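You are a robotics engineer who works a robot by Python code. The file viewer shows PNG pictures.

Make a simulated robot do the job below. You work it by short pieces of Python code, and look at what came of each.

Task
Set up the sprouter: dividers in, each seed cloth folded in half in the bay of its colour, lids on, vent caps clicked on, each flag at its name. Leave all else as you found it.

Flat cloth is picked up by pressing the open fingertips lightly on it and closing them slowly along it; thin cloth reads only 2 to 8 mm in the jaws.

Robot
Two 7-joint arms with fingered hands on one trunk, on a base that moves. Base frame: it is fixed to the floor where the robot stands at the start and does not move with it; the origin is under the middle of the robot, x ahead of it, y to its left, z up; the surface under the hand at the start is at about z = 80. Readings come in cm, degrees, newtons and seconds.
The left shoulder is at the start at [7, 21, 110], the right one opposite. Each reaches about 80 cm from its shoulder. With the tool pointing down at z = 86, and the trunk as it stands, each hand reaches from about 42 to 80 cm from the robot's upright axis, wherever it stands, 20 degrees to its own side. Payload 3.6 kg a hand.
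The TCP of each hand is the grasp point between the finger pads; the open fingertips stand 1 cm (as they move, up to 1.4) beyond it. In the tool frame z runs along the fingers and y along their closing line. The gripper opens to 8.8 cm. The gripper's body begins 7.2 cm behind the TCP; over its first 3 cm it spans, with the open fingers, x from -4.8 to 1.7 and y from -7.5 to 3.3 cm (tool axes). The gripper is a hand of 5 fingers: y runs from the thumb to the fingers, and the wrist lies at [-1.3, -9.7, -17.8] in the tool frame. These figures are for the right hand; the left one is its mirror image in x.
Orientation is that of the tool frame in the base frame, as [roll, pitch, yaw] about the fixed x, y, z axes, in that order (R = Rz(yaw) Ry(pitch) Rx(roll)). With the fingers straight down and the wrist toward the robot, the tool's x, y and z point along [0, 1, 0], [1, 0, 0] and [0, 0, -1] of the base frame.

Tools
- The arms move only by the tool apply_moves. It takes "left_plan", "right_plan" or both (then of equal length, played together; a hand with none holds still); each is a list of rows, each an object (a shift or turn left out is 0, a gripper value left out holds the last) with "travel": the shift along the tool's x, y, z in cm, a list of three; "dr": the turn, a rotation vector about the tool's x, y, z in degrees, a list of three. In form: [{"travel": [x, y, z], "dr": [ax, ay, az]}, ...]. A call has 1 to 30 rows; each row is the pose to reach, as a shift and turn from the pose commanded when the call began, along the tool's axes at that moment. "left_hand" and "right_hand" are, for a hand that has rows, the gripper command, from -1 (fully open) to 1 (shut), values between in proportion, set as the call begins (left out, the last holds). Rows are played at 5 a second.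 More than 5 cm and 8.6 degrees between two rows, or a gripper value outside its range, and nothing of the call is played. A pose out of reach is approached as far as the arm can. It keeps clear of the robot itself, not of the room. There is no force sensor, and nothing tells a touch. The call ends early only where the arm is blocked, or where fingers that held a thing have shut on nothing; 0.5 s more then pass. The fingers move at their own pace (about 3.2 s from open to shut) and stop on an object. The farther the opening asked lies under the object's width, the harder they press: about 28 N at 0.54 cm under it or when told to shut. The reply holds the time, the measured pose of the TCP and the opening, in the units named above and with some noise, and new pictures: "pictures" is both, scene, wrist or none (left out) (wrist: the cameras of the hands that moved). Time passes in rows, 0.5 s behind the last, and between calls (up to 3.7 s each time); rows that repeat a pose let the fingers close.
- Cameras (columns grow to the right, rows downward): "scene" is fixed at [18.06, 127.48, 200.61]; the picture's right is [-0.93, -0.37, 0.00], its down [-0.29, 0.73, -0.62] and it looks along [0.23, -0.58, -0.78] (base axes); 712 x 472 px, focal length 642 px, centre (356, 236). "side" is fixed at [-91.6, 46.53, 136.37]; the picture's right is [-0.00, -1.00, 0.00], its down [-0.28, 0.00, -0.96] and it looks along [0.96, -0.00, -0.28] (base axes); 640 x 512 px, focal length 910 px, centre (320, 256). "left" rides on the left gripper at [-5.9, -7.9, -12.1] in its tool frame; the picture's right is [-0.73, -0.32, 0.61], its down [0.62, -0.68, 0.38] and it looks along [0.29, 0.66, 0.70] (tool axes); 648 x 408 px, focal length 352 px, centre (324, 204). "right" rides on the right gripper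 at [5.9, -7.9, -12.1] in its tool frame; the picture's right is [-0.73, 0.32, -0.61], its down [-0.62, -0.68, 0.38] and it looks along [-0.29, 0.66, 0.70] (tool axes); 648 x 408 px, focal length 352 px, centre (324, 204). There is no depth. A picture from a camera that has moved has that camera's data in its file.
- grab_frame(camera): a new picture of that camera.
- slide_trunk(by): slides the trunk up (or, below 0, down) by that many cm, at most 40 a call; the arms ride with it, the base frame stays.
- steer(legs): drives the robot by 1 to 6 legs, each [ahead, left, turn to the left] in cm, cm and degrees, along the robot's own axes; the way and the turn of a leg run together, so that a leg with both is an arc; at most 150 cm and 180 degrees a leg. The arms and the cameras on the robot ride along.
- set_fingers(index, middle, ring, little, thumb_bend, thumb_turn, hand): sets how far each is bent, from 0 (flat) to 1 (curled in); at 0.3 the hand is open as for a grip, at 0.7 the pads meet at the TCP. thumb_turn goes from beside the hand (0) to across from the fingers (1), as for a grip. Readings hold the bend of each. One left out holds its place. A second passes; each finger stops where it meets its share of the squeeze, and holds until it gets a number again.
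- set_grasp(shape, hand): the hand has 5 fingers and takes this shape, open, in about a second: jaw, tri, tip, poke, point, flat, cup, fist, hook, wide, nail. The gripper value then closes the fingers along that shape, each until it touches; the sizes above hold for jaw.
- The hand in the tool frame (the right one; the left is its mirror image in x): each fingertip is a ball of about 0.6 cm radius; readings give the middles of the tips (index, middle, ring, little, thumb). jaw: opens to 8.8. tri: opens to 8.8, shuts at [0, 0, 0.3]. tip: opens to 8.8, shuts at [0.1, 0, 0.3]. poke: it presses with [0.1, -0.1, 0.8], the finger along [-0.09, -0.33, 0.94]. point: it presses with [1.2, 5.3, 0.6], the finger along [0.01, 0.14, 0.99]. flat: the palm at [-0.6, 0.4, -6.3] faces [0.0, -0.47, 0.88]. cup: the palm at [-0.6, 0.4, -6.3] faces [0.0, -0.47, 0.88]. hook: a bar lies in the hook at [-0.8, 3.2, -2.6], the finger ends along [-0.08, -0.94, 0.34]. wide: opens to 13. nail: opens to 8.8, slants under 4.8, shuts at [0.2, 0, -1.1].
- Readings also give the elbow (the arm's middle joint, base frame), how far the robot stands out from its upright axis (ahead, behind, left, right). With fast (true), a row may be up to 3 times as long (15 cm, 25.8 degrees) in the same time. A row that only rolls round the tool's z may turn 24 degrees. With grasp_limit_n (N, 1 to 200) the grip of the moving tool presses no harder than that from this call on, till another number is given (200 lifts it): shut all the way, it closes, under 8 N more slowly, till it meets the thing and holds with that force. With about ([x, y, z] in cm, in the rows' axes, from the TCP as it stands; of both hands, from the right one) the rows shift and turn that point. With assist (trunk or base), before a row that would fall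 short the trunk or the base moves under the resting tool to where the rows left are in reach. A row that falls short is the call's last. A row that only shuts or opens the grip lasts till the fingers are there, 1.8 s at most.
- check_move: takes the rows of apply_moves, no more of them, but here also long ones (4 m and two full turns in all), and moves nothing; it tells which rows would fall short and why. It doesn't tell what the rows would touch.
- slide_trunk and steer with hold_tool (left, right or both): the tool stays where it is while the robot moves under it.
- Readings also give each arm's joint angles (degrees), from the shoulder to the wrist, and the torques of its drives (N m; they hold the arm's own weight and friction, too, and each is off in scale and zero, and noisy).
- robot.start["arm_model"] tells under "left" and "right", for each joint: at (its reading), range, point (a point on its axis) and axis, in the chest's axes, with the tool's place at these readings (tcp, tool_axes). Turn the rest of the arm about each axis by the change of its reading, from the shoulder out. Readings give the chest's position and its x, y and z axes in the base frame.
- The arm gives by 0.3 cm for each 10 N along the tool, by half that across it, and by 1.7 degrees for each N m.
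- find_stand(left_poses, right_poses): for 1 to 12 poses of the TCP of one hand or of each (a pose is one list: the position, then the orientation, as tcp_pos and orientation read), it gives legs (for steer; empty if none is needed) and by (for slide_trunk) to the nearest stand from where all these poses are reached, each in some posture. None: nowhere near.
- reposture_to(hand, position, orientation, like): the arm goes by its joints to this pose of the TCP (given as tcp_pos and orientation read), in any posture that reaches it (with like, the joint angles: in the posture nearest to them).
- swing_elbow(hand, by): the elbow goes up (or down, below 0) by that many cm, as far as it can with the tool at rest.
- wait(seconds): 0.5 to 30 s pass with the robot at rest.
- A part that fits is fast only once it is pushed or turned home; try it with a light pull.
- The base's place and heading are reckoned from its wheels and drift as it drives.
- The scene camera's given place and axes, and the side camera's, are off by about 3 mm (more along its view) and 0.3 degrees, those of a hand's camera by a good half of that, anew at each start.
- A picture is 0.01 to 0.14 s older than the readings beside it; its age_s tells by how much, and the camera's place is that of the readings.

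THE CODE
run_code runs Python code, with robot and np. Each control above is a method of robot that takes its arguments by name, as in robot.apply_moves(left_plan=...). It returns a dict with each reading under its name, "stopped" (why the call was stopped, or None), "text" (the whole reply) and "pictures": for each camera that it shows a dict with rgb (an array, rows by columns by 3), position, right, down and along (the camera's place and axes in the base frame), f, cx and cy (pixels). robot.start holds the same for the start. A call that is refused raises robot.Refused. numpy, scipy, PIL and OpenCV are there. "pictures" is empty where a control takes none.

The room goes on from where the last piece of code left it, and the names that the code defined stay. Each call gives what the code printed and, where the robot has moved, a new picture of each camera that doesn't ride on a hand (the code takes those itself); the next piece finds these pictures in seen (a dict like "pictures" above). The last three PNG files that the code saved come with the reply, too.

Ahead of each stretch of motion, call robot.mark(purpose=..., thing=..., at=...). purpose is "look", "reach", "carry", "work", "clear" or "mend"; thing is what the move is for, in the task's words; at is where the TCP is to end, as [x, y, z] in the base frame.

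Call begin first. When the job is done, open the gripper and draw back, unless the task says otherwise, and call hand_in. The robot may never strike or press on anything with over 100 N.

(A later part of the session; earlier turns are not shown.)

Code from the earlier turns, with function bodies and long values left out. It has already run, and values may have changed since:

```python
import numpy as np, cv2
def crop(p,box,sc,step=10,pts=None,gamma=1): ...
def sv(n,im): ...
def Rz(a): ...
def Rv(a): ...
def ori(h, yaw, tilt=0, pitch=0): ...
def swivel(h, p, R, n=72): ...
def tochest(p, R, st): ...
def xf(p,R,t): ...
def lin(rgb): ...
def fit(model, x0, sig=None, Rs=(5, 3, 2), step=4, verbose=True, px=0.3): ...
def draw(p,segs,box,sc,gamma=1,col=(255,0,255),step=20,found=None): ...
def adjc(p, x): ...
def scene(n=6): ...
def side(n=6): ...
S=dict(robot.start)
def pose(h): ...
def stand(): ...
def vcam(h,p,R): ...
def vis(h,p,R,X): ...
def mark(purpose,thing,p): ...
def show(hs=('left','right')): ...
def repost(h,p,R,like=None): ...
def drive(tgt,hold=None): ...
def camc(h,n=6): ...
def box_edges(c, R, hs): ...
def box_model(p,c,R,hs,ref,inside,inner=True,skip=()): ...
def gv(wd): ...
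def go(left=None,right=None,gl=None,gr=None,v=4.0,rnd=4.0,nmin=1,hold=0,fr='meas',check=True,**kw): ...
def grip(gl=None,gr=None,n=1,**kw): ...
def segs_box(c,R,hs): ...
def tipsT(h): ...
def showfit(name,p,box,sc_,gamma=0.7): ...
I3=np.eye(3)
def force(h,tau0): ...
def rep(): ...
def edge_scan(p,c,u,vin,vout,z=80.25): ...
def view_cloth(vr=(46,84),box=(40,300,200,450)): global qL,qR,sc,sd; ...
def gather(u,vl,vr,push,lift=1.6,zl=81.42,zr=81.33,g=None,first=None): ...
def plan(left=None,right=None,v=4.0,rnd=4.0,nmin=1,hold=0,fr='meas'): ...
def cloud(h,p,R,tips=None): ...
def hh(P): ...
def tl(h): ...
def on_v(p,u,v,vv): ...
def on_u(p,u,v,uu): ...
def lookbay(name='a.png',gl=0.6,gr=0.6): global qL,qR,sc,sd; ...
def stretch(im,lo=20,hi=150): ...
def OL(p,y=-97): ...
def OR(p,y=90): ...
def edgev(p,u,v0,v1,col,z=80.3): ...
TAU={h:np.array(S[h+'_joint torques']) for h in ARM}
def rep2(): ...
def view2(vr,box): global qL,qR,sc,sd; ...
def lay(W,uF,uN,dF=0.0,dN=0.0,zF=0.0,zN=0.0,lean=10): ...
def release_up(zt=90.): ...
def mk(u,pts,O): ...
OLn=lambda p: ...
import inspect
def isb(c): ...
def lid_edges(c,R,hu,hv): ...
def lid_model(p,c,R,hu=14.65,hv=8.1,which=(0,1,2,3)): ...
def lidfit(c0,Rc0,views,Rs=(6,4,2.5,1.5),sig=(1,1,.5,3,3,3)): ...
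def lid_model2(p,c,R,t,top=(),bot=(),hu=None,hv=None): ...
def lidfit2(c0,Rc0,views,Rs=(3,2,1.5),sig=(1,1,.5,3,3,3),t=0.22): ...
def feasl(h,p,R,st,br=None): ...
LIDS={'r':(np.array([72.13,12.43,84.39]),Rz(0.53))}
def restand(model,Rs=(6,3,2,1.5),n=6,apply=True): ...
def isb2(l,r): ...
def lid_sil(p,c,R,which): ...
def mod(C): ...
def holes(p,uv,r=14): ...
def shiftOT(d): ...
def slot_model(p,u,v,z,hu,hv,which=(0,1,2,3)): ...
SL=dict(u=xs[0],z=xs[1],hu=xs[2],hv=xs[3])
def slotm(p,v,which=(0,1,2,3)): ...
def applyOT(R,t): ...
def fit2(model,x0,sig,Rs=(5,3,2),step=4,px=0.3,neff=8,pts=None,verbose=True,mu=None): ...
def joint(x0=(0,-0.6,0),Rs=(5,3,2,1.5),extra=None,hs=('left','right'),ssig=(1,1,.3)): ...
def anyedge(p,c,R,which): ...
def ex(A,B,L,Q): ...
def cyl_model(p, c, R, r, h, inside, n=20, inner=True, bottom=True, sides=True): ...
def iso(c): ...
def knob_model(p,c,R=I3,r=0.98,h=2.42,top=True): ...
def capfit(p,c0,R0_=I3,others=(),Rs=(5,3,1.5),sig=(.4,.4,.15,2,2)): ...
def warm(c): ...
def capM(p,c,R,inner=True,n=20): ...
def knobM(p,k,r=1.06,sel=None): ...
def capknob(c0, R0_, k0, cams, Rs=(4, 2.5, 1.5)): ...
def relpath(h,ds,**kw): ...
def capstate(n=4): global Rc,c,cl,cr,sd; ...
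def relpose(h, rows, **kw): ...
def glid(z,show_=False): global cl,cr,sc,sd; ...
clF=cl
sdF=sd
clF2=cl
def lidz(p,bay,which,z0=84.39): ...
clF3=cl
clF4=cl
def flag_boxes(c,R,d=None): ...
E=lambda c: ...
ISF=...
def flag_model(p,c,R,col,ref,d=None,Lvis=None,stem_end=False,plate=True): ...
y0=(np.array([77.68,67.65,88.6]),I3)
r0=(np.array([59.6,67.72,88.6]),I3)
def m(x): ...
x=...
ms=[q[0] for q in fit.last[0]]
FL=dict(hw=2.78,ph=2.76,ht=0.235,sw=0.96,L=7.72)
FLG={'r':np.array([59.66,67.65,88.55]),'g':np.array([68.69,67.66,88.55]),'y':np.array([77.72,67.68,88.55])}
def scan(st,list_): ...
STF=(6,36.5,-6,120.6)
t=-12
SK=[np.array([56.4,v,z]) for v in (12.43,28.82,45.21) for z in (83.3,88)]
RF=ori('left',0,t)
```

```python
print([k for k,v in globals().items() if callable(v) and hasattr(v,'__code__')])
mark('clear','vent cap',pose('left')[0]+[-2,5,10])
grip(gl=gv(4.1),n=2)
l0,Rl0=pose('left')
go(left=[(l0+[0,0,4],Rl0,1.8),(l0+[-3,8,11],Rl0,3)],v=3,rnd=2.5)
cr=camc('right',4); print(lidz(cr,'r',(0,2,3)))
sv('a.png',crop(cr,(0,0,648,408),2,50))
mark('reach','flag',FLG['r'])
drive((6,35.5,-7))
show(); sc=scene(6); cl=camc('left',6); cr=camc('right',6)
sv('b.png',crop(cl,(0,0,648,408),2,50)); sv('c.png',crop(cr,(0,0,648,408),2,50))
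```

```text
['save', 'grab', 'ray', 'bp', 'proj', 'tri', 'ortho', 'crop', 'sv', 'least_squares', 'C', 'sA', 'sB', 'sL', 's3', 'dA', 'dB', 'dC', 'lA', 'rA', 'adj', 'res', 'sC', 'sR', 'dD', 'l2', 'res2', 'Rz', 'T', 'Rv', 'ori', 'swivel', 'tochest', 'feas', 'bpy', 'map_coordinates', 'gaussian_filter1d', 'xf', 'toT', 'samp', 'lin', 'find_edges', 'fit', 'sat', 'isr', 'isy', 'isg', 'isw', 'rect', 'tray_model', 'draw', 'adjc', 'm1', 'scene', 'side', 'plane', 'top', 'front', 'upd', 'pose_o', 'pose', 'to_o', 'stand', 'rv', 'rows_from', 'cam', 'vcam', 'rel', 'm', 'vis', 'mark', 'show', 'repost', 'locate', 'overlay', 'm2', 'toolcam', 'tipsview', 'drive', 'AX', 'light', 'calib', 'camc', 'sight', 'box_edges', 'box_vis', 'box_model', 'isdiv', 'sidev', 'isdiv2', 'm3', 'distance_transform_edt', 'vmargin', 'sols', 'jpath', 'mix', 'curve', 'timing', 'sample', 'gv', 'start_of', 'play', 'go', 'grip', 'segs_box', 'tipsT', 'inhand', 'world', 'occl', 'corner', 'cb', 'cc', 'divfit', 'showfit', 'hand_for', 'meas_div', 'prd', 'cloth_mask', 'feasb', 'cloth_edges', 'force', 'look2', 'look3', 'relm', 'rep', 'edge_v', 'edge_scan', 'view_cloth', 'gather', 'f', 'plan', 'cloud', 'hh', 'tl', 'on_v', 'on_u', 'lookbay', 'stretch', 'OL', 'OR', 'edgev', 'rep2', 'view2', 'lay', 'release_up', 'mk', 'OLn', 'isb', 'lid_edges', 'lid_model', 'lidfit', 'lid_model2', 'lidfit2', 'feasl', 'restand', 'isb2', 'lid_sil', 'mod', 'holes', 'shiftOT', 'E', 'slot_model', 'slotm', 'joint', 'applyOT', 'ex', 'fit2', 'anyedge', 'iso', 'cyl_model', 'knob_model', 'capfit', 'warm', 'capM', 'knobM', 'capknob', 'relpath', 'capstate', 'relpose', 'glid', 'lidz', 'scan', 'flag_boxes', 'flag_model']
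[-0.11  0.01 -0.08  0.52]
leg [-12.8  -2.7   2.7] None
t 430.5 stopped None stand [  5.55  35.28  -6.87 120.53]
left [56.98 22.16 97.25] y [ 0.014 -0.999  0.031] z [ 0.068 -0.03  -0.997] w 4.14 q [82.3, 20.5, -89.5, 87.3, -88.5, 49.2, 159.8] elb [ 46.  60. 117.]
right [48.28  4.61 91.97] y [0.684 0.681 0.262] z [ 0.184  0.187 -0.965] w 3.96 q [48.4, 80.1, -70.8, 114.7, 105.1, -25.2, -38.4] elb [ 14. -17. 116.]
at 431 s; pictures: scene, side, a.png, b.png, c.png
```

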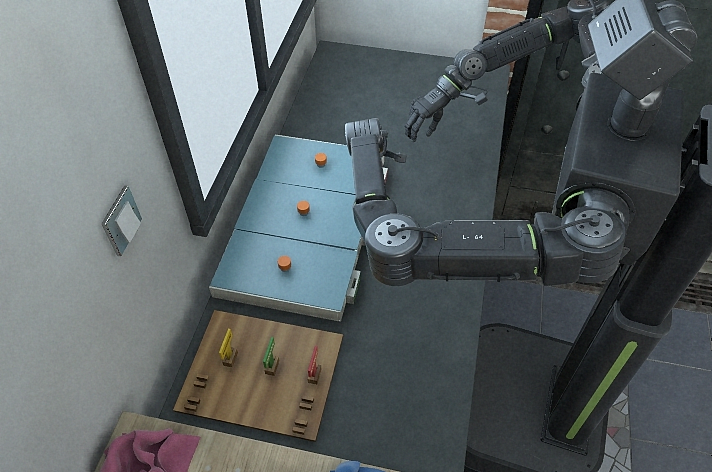

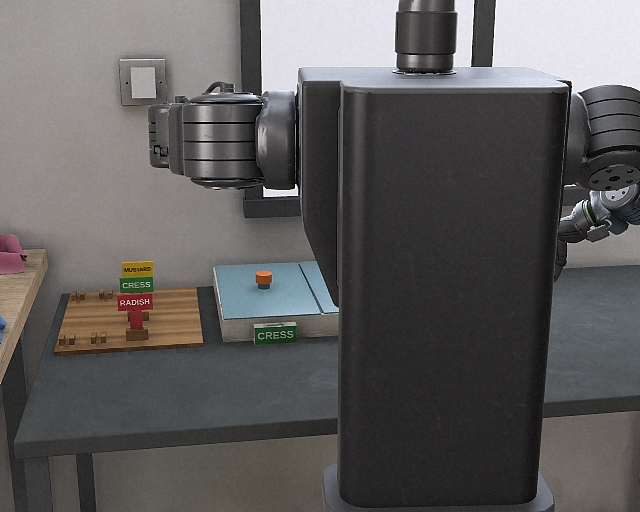

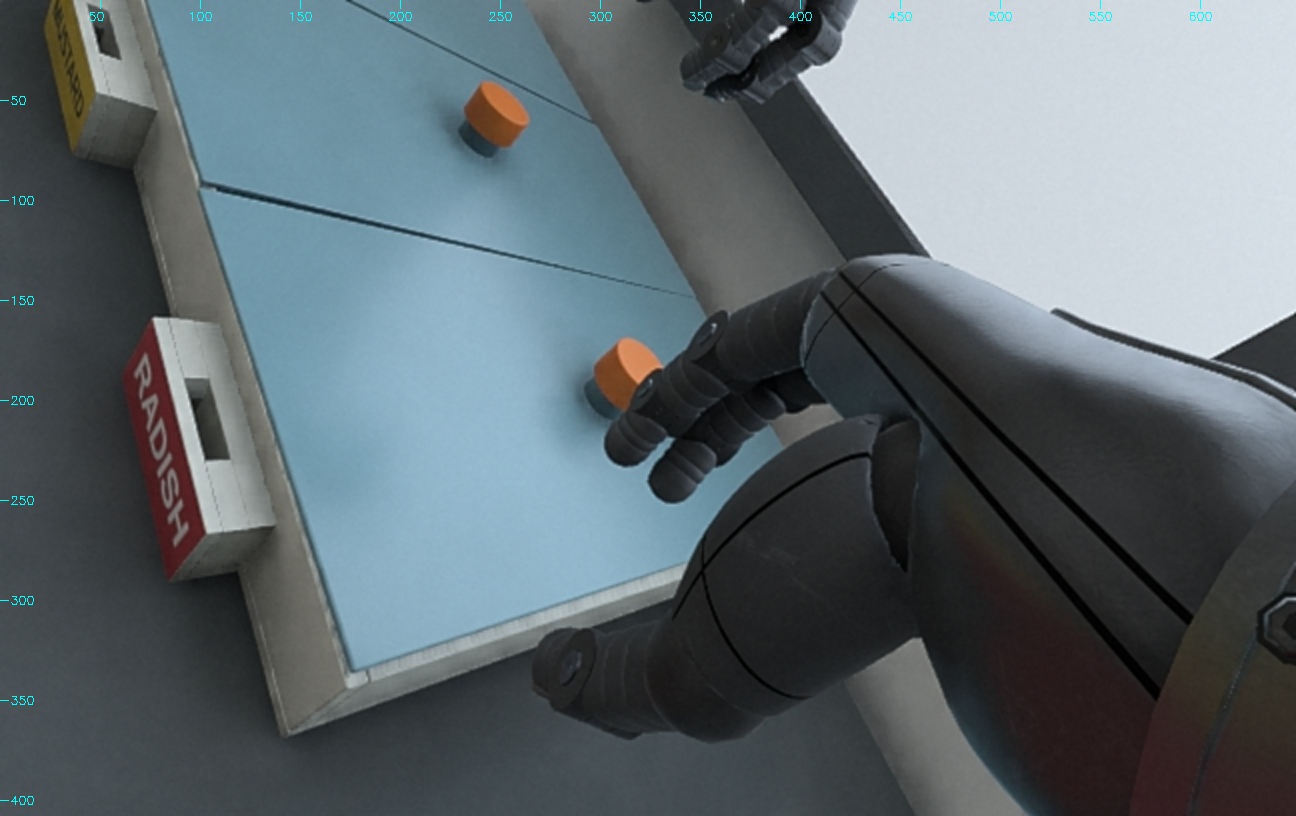

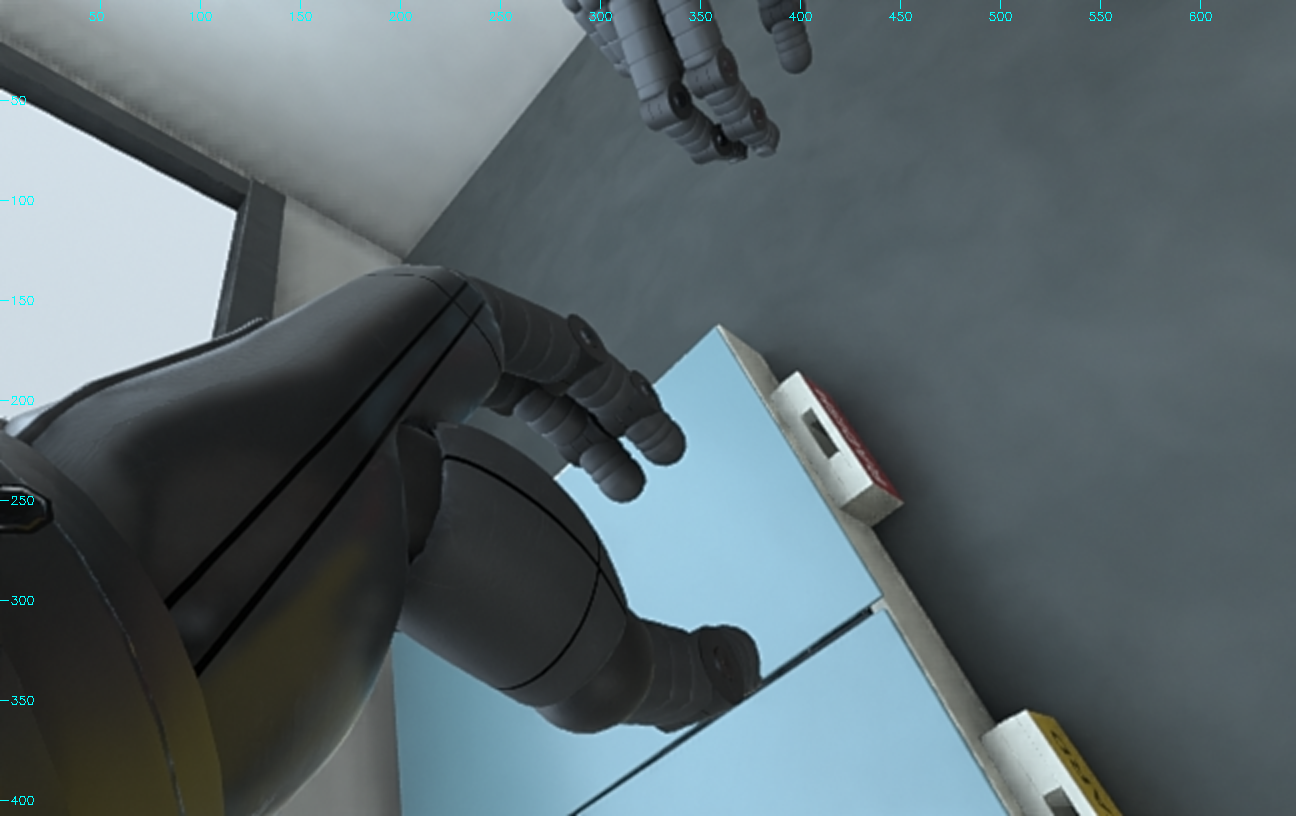

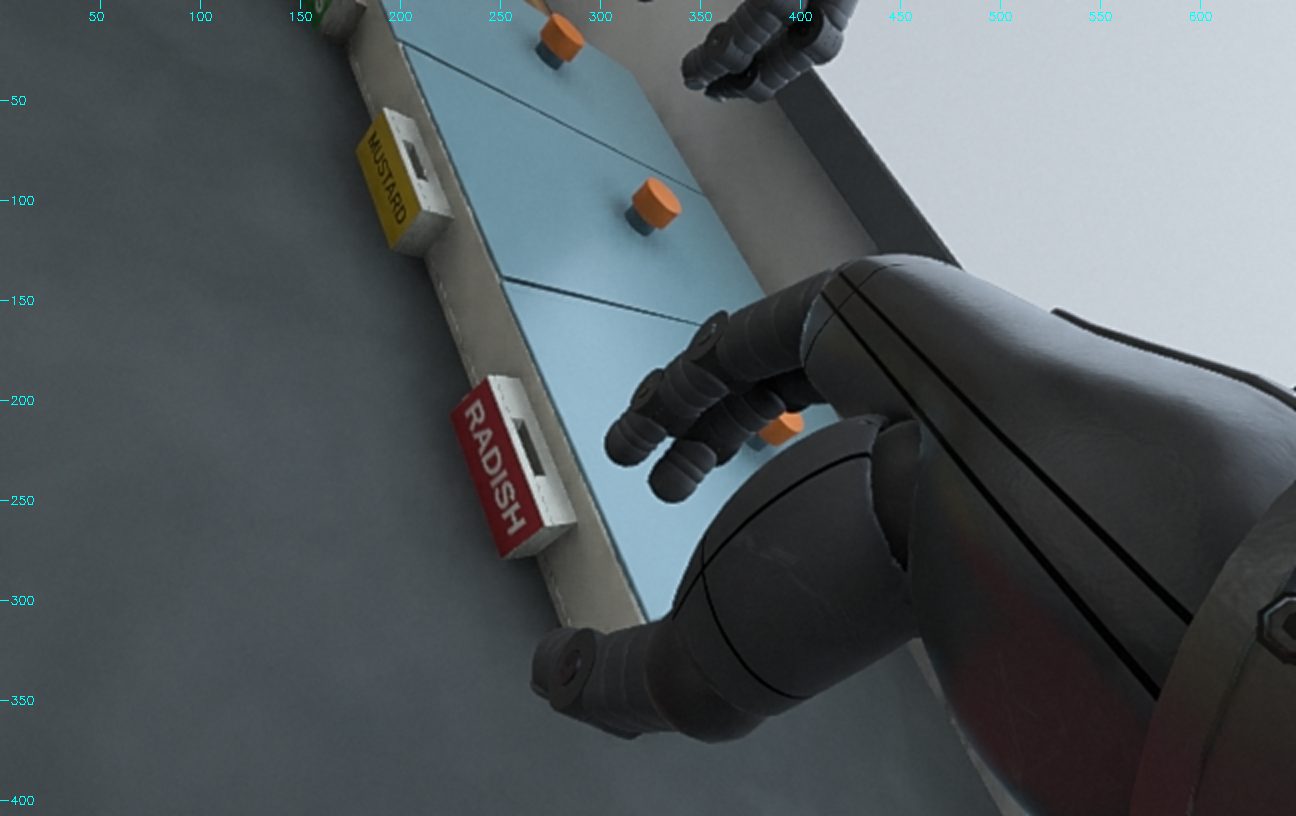

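```python
SV={'r':12.43,'y':28.82,'g':45.21}
def standfit(model,Rs=(6,3,2,1.5),o=(56,28,0)):
    o=np.array(o,float)
    for p in (cl,cr): p['f32']=lin(p['rgb'])
    def un(x):
        R=Rz(x[2]); t=o-R@o+[x[0],x[1],0]; return R,t,adjc(xf(cl,R,t),x[3:9]),adjc(xf(cr,R,t),x[9:15])
    x=fit2(lambda x:model(*un(x)[2:]),np.zeros(15),sig=[1,1,.4]+([.06]*3+[.12]*3)*2,Rs=Rs,step=2,verbose=False)
    print(np.round(x,2),np.round(fit.sd[:3],2),fit.res); return un(x)
Rj,tj,L_,Q_=standfit(lambda L,Q: slotm(L,12.43)+slotm(Q,12.43)+slotm(Q,28.82)+lid_sil(L,*LIDS['r'],(3,))+lid_sil(L,*LIDS['y'],(3,)))
ms=[q[0] for q in fit.last[0]]
showfit('a.png',ms[0],(370,170,470,280),8); showfit('b.png',ms[4],(160,40,310,290),4)
def fkT(h,q):
    A=robot.start['arm_model'][h]; p=np.array(A['tcp'],float); R=np.array(A['tool_axes'],float).T; e=np.array(A['point'][3],float)
    for i in range(6,-1,-1):
        Q=Rv(np.array(A['axis'][i])/np.linalg.norm(A['axis'][i])*(q[i]-A['at'][i])); o=np.array(A['point'][i]); p=o+Q@(p-o); R=Q@R
        if i<3: e=o+Q@(e-o)
    s=stand(); B=Rz(s[2]); o=np.array([s[0],s[1],s[3]]); return B@p+o,B@R,B@e+o
q0=np.array(S['left_joint angles']); print(fkT('left',q0)[0],pose('left')[0])
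RF=ori('left',0,-12); PT=FLG['r']+[-1,-2,8.5]
pc_,Rc_=tochest(PT,RF,tuple(stand())); out,D=swivel('left',pc_,Rc_,72)
for m_,q,e in out:
    if m_>10 and q[5]<0 and q[1]<92 and q[2]<0: 
        path=[fkT('left',q0+(q-q0)*t) for t in np.linspace(0,1,21)]; C_=np.vstack([cloud('left',a,b) for a,b,_ in path])
        print(round(m_),np.round(q),'minz %.1f maxu %.1f maxv %.1f'%((C_[:,2]-C_[:,3]).min(),(C_[:,0]+C_[:,3]).max(),(C_[:,1]+C_[:,3]).max()),'dev %.1f'%max(np.linalg.norm(np.cross(a-path[0][0],(PT-path[0][0])/np.linalg.norm(PT-path[0][0]))) for a,_,_ in path),np.round(path[-1][2]))
```

```text
[ 0.07 -0.02  0.54  0.04 -0.01  0.   -0.05 -0.07 -0.13  0.07 -0.04 -0.02  0.12  0.23  0.22] [0.06 0.06 0.1 ] [(3, -0.59), (13, -0.19), (3, -0.33), (13, 0.08), (2, -0.25), (15, -0.01), (2, -0.36), (15, -0.07), (2, -0.13), (9, -0.12), (2, -0.19), (10, -0.05), (79, -0.46), (32, -0.37)]
[56.07690689 22.23405565 97.50219018] [56.98070167 22.15508253 97.25247836]
11 [  8.  62.  -0. 113.  58. -70.  32.] minz 96.0 maxu 75.9 maxv 74.6 dev 20.9 [ 23.  81. 107.]
15 [  8.  66.  -4. 113.  60. -66.  35.] minz 96.0 maxu 75.5 maxv 74.6 dev 19.8 [ 23.  82. 108.]
19 [  9.  70.  -7. 113.  62. -62.  37.] minz 96.0 maxu 75.0 maxv 74.6 dev 18.7 [ 23.  83. 110.]
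23 [ 11.  74. -12. 113.  63. -58.  39.] minz 96.0 maxu 74.5 maxv 74.6 dev 17.7 [ 23.  84. 112.]
26 [ 16.  78. -20. 113.  64. -55.  41.] minz 96.0 maxu 74.0 maxv 74.6 dev 16.8 [ 23.  84. 114.]
30 [ 26.  82. -33. 113.  66. -51.  44.] minz 96.0 maxu 73.4 maxv 74.6 dev 16.1 [ 23.  84. 116.]
31 [ 50.  84. -60. 113.  67. -47.  46.] minz 96.0 maxu 72.9 maxv 74.6 dev 15.7 [ 24.  85. 118.]
31 [  95.   85. -107.  113.   68.  -43.   48.] minz 96.0 maxu 72.8 maxv 74.6 dev 16.1 [ 24.  85. 120.]
at 431 s; pictures: a.png, b.png
```

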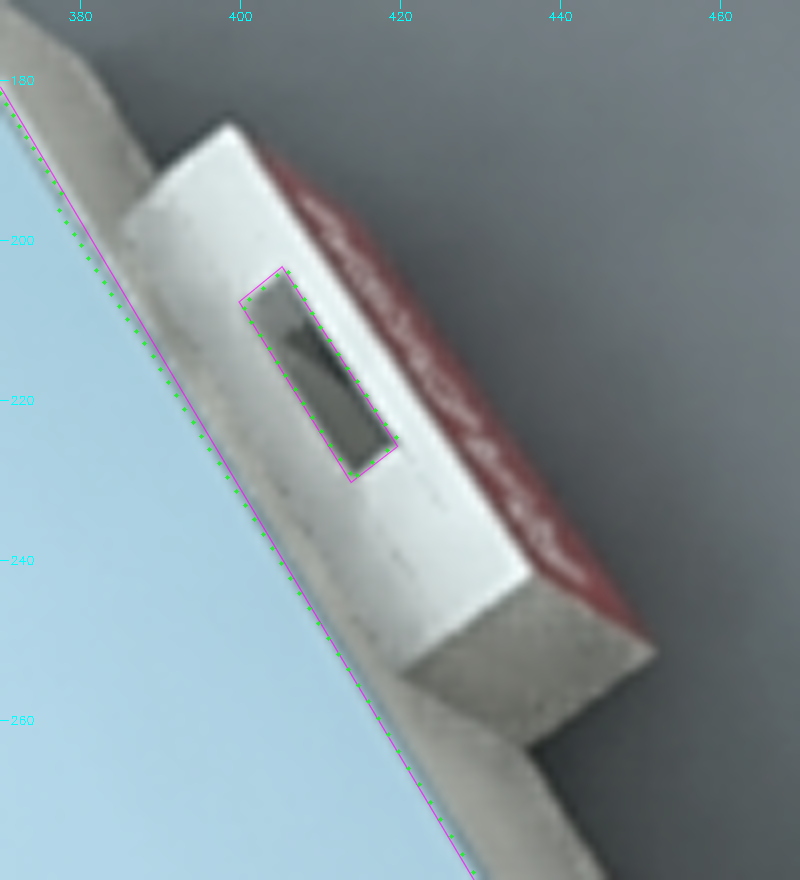

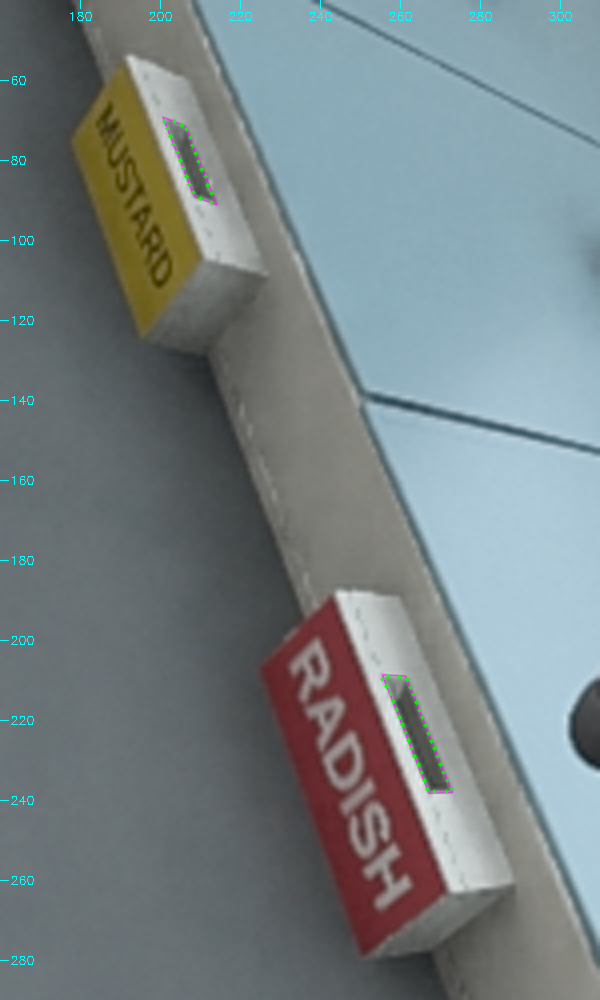

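```python
Rj,tj,L_,Q_=standfit(lambda L,Q: slotm(L,12.43)+slotm(Q,12.43)+slotm(Q,28.82))
applyOT(Rj,tj)
PT=FLG['r']+[-0.3,-0.3,7.0]
mark('reach','flag',FLG['r']-[0,0,.7])
repost('left',PT,RF,like=[60,84,-70,111,66,-45,47])
show(('left',))
cl=camc('left',6); sd=side(6); sc=scene(6)
E_=sum([segs_box(*b) for k in 'rgy' for b in flag_boxes(FLG[k],I3)],[])
sv('a.png',draw(cl,E_,(0,0,648,408),2,step=50))
```

```text
[ 0.18 -0.02  0.26  0.   -0.   -0.03  0.03  0.   -0.01  0.08 -0.04 -0.04  0.17  0.15  0.08] [0.07 0.06 0.14] [(3, -0.53), (13, -0.03), (3, -0.38), (13, -0.08), (2, -0.42), (15, -0.03), (2, -0.22), (15, -0.03), (2, -0.06), (9, -0.09), (2, -0.29), (10, -0.1)]
t 434.6 stopped None stand [  5.69  35.02  -6.61 120.54]
left [59.39 67.32 95.56] y [ 1.     0.002 -0.   ] z [ 0.    -0.208 -0.978] w 4.1 q [57.8, 85.8, -70.5, 110.4, 68.5, -42.2, 43.2] elb [ 24.  85. 119.]
at 435 s; pictures: scene, side, a.png
```

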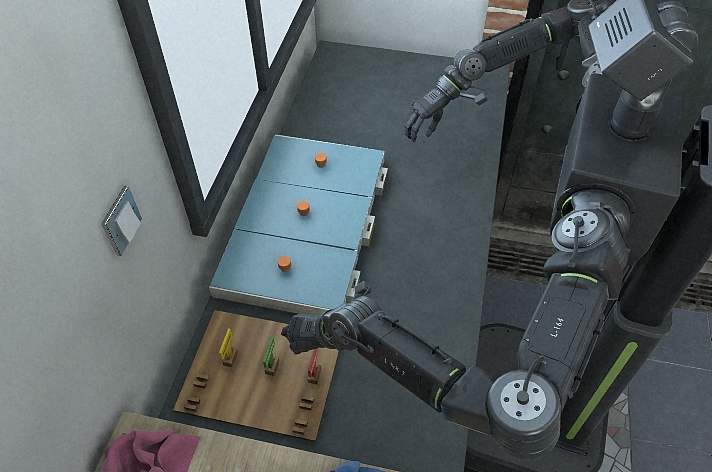

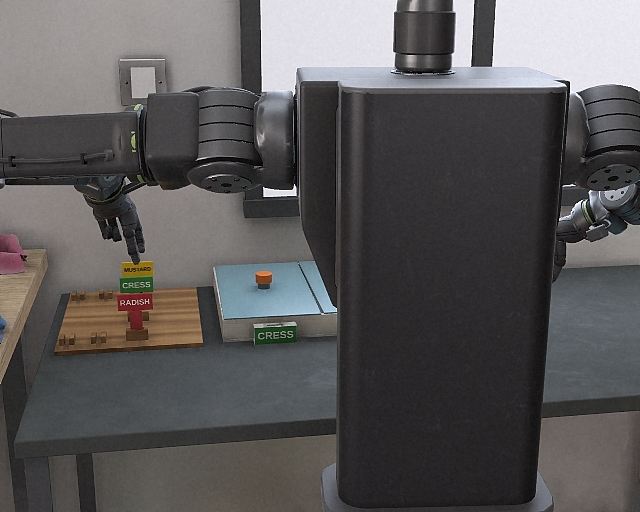

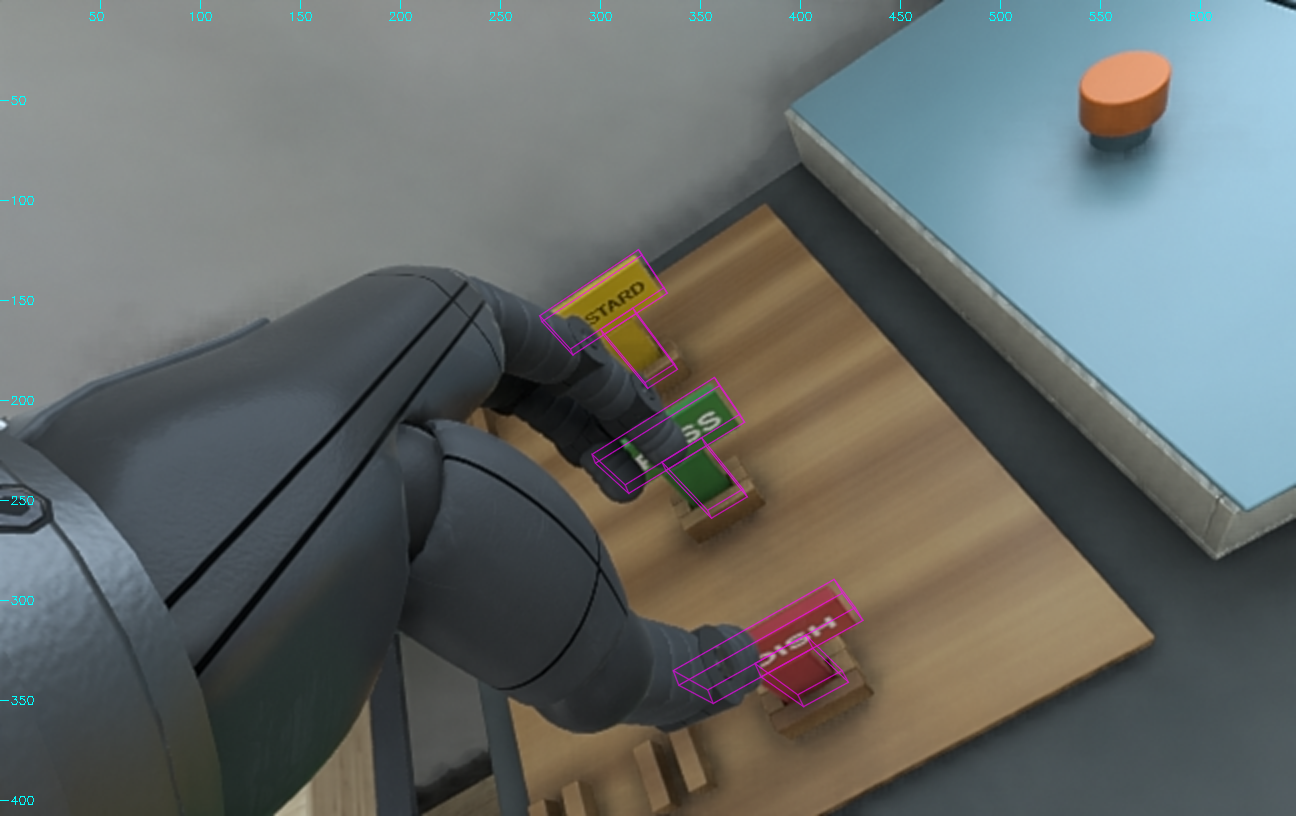

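```python
show(['left','right'])
cl=camc('left',8); cr=camc('right',8); sc=scene(4); sd=side(4)
sv('a.png',cv2.resize(cl['rgb'],None,fx=2,fy=2,interpolation=cv2.INTER_CUBIC))
sv('b.png',cv2.resize(cr['rgb'],None,fx=2,fy=2,interpolation=cv2.INTER_CUBIC))
sv('c.png',cv2.resize(sc['rgb'],None,fx=2,fy=2,interpolation=cv2.INTER_CUBIC))
print(FLG,FL,SL,SV)
```

```text
t 434.6 stopped None stand [  5.69  35.02  -6.61 120.54]
left [59.39 67.32 95.56] y [ 1.     0.002 -0.   ] z [ 0.    -0.208 -0.978] w 4.1 q [57.8, 85.8, -70.5, 110.4, 68.5, -42.2, 43.2] elb [ 24.  85. 119.]
right [48.61  4.66 91.98] y [0.68  0.685 0.26 ] z [ 0.183  0.185 -0.965] w 3.96 q [48.5, 79.9, -70.8, 114.4, 105.3, -25.3, -38.6] elb [ 14. -17. 116.]
{'r': array([59.66, 67.65, 88.55]), 'g': array([68.69, 67.66, 88.55]), 'y': array([77.72, 67.68, 88.55])} {'hw': 2.78, 'ph': 2.76, 'ht': 0.235, 'sw': 0.96, 'L': 7.72} {'u': np.float64(56.403344197347096), 'z': np.float64(83.33092401016177), 'hu': np.float64(0.3128797883722545), 'hv': np.float64(1.379809456603862)} {'r': 12.43, 'y': 28.82, 'g': 45.21}
at 435 s; pictures: a.png, b.png, c.png
```

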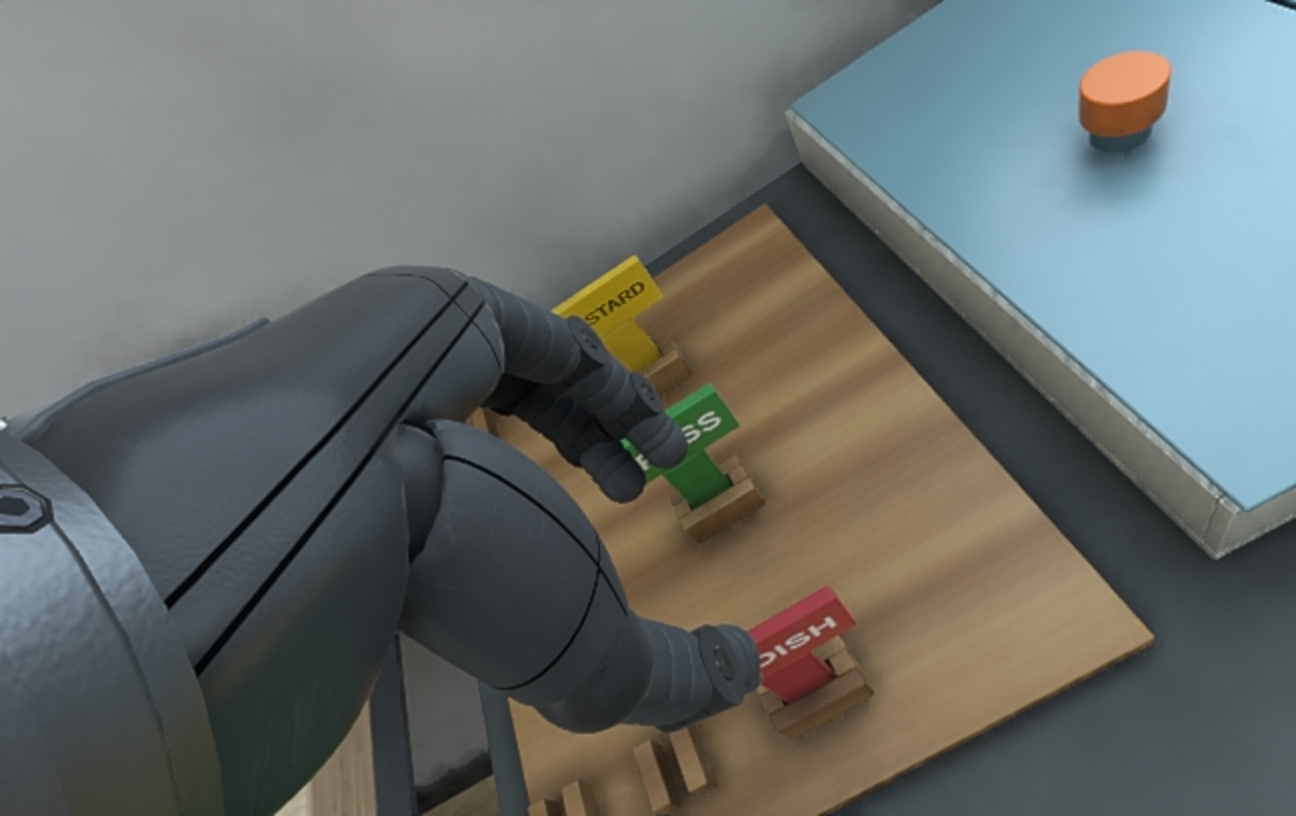

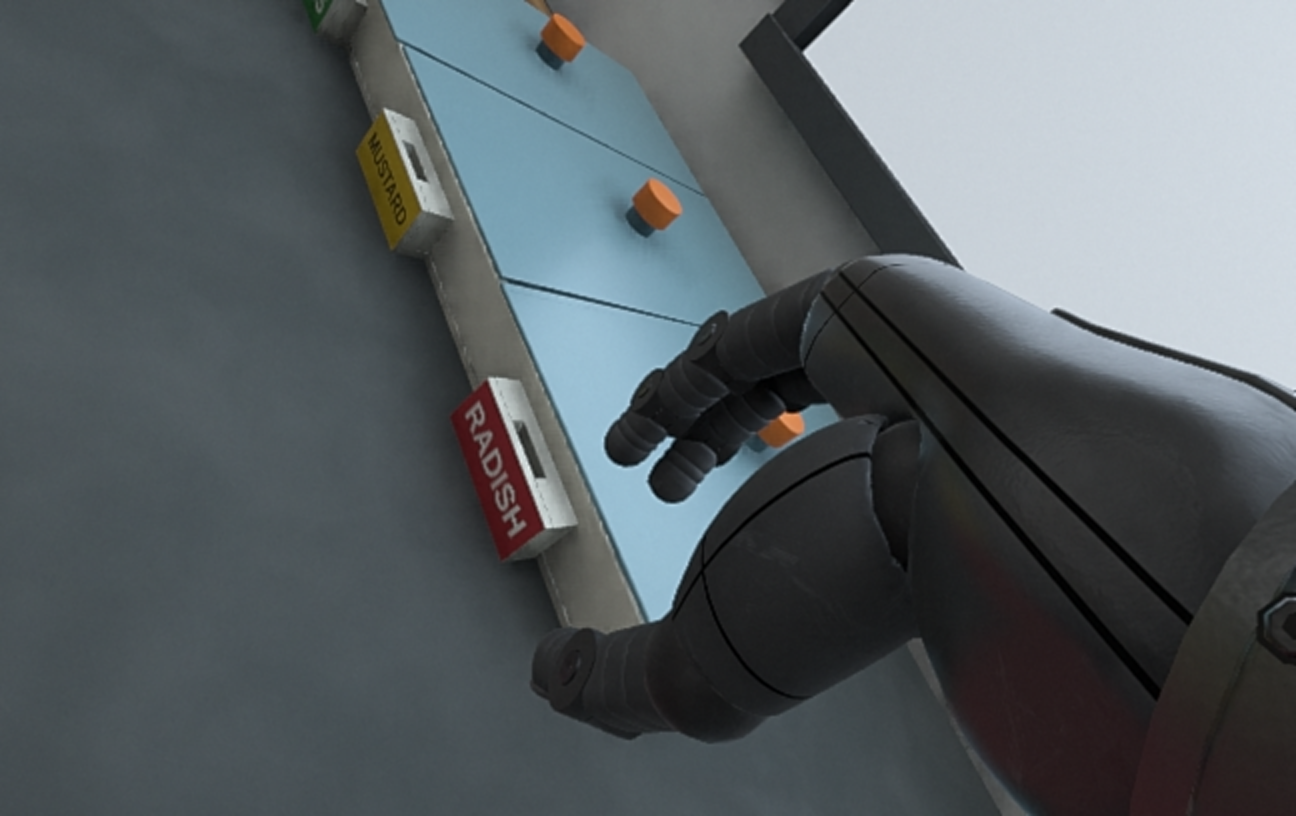

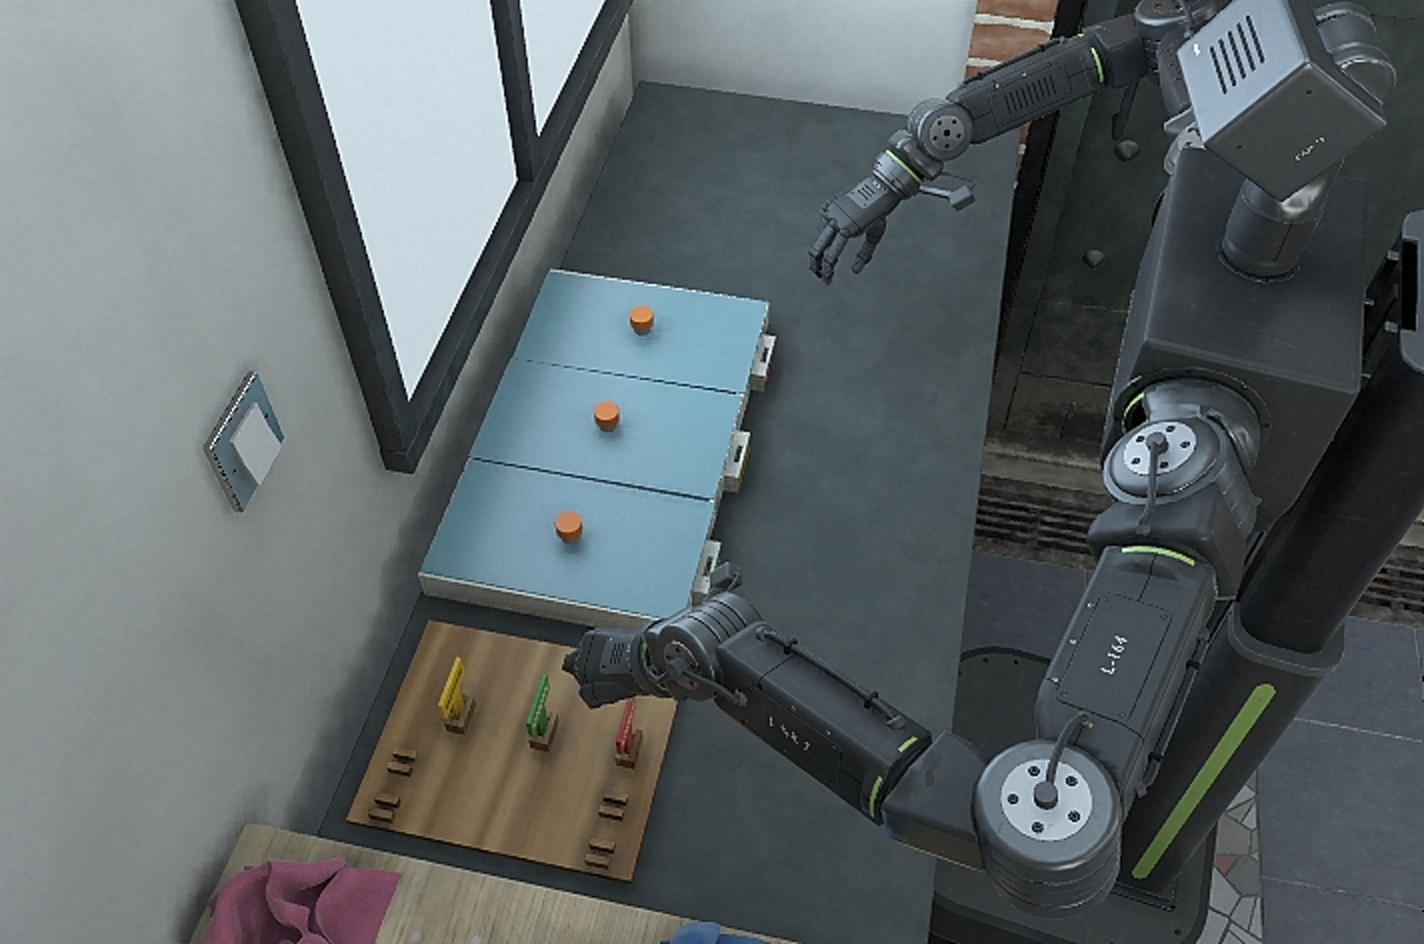

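```python
for p in (cl,cr,sc): p['f32']=lin(p['rgb'])
FE={}
for col in 'rgy':
    c0=FLG[col]
    m=lambda x,col=col,c0=c0: flag_model(cl,c0+[x[0],x[1],x[2]],Rv(x[3:6]),col,(c0,I3),Lvis=6.2)
    x=fit2(m,np.zeros(6),sig=[.4,.4,.08,1.5,1.5,2],Rs=(5,3,2),step=2)
    FE[col]=x
    if col=='r': showfit('a.png',cl,(350,270,470,380),8)
    if col=='g': showfit('b.png',cl,(290,170,410,280),8)
print(S['left_fingertips']); print(np.round(tipsT('left'),2))
```

```text
x [-0.034  0.247 -0.064 -0.127 -0.59   0.019] sd [0.029 0.01  0.07  0.21  0.248 0.333] res [(2, -0.09), (0, None), (11, 0.06), (23, -0.0), (0, None), (6, -0.09), (6, -0.11), (2, 0.03)]
x [-0.041  0.248 -0.077  0.288 -0.877  0.557] sd [0.059 0.012 0.066 0.208 0.415 0.375] res [(2, 0.13), (0, None), (15, 0.0), (15, 0.01), (0, None), (10, -0.06), (11, -0.2), (8, -0.02)]
x [-0.197  0.233  0.038 -0.047 -1.079  0.28 ] sd [0.091 0.015 0.068 0.252 0.692 0.616] res [(2, -0.16), (0, None), (8, -0.03), (22, -0.01), (0, None), (10, 0.11), (12, -0.02), (10, -0.01)]
[[-0.7, 2.61, 0.29], [0.75, 2.55, 0.27], [2.04, -0.55, -4.73], [3.01, -0.66, -5.18], [0.04, -2.71, 0.24]]
[[ 62.    66.58  95.42]
 [ 61.94  68.    95.14]
 [ 58.84  70.3   99.76]
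 [ 58.73  71.34 100.  ]
 [ 56.68  67.31  95.32]]
at 435 s; pictures: a.png, b.png
```

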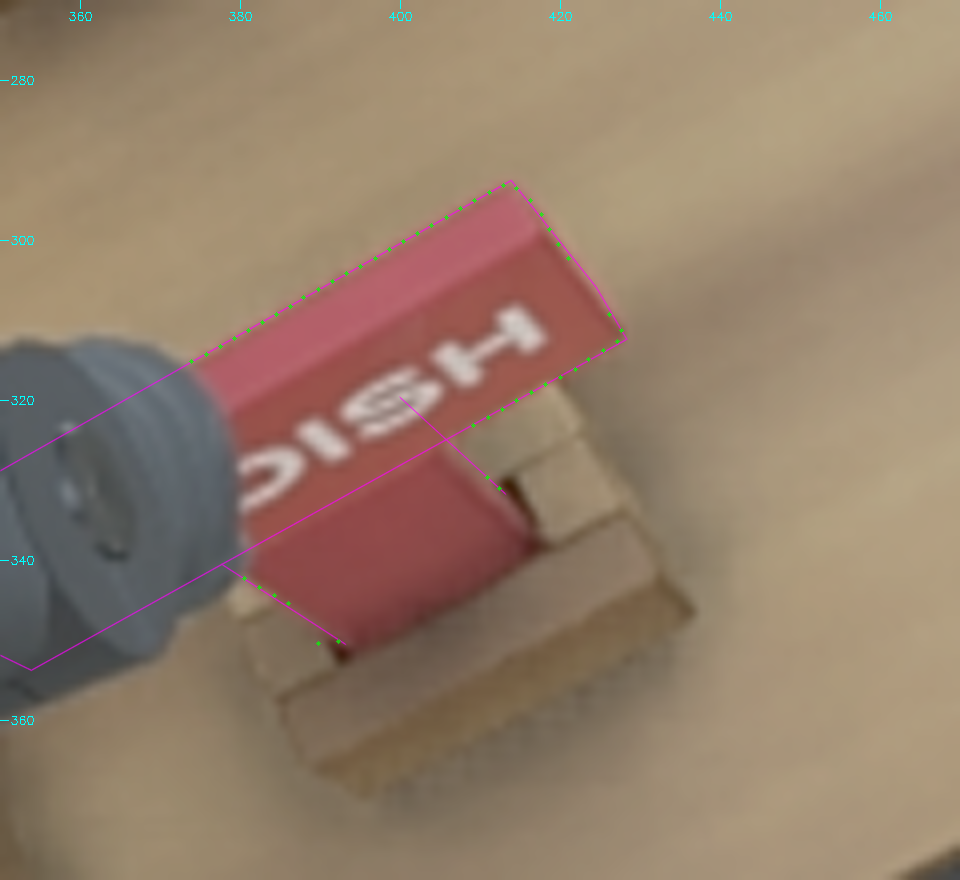

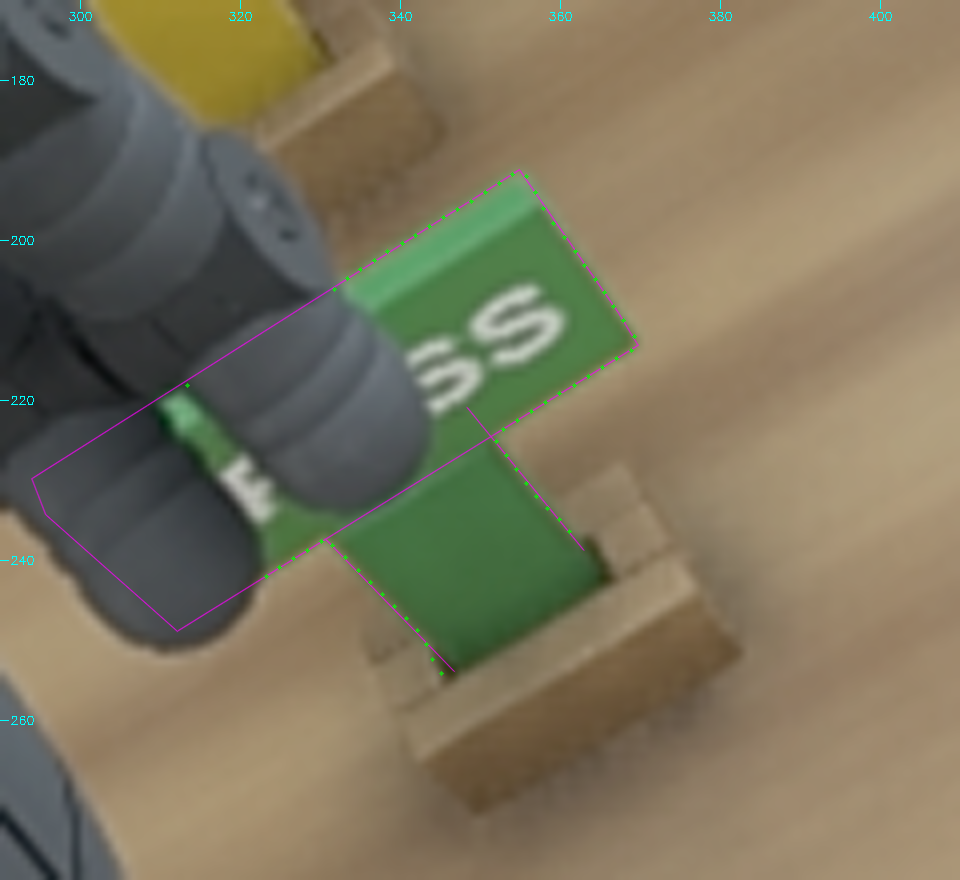

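```python
FP={'r':np.array([59.63,67.90,88.5]),'g':np.array([68.65,67.91,88.5]),'y':np.array([77.62,67.91,88.5])}
pg=FP['r']+[0.05,0,-0.9]
mark('reach','radish flag',pg)
TAU['left']=np.array(S['left_joint torques'])
go(left=[(pg+[0,0,3.5],RF),(pg,RF,1.5)],gl=gv(2.2),v=2.5,rnd=1.5)
show(['left']); print(force('left',TAU['left'])[0]); print(np.round(tipsT('left'),2))
cl=camc('left',6); cl['f32']=lin(cl['rgb'])
c0=FP['r']
x=fit2(lambda x: flag_model(cl,c0+x[:3],Rv(x[3:6]),'r',(c0,I3),Lvis=6.2),np.zeros(6),sig=[.3,.3,.08,1.5,1.5,2],Rs=(6,3,2),step=2)
showfit('a.png',cl,(250,170,470,390),4)
```

```text
t 436.2 stopped None stand [  5.69  35.02  -6.61 120.54]
left [59.67 67.93 87.56] y [ 1. -0. -0.] z [-0.    -0.208 -0.978] w 2.09 q [50.0, 80.8, -74.5, 103.1, 60.1, -31.5, 46.5] elb [ 25.  84. 116.]
[ 1.6 -0.9 -0.8]
[[61.22 67.12 87.33]
 [61.29 68.59 87.12]
 [59.12 70.9  91.76]
 [58.97 71.98 92.07]
 [58.1  67.88 87.41]]
x [ 0.168  0.032 -0.037 -0.054  0.201  0.158] sd [0.05  0.007 0.073 0.139 0.333 0.237] res [(4, 0.1), (0, None), (19, 0.05), (30, 0.02), (0, None), (13, -0.23), (0, None), (8, 0.04)]
at 437 s; pictures: scene, side, a.png
```

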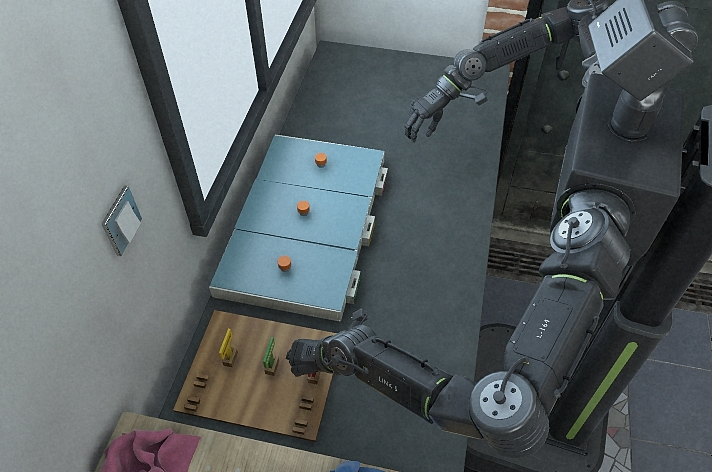

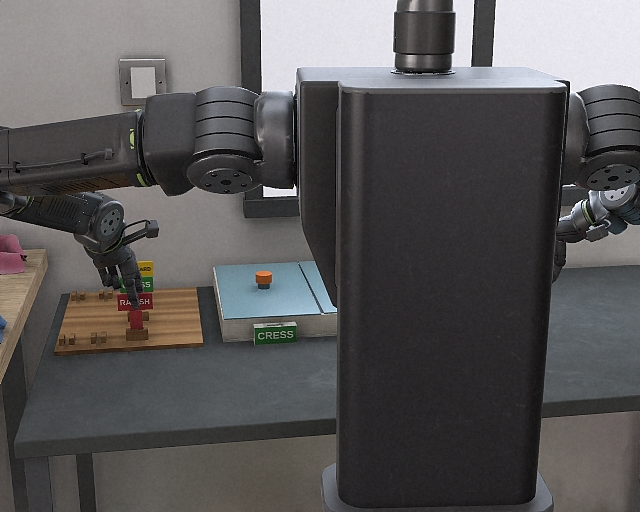

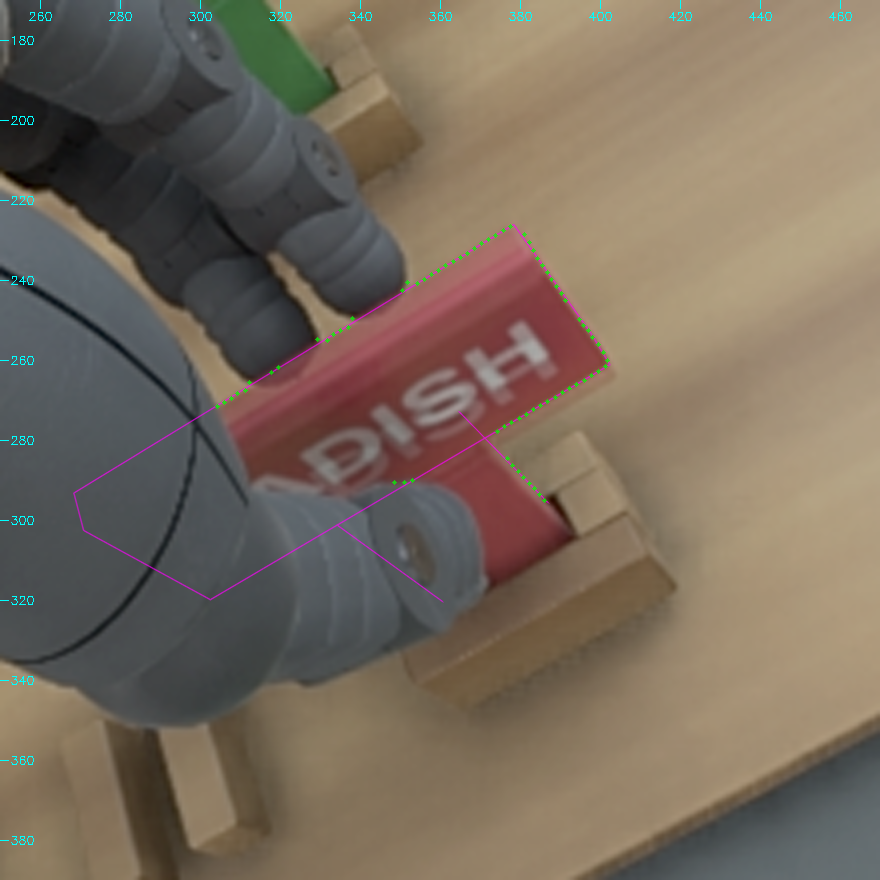

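```python
cl=camc('left',6); cl['f32']=lin(cl['rgb']); show(['left'])
c0=FP['r']
x=fit2(lambda x: flag_model(cl,c0+x[:3],Rv(x[3:6]),'r',(c0,I3),Lvis=6.2),np.zeros(6),sig=[.3,.3,.08,1.5,1.5,2],Rs=(6,3,2),step=2)
showfit('a.png',cl,(250,170,470,390),4)
print(np.round(tipsT('left'),2))
```

```text
t 436.2 stopped None stand [  5.69  35.02  -6.61 120.54]
left [59.67 67.93 87.56] y [ 1. -0. -0.] z [-0.    -0.208 -0.978] w 2.09 q [50.0, 80.8, -74.5, 103.1, 60.1, -31.5, 46.5] elb [ 25.  84. 116.]
x [ 0.148  0.032 -0.036 -0.176  0.059  0.057] sd [0.05  0.008 0.073 0.144 0.328 0.245] res [(3, 0.13), (0, None), (19, 0.04), (28, 0.01), (0, None), (12, -0.17), (0, None), (8, 0.08)]
[[61.22 67.12 87.33]
 [61.29 68.59 87.12]
 [59.12 70.9  91.76]
 [58.97 71.98 92.07]
 [58.1  67.88 87.41]]
at 437 s; pictures: a.png
```

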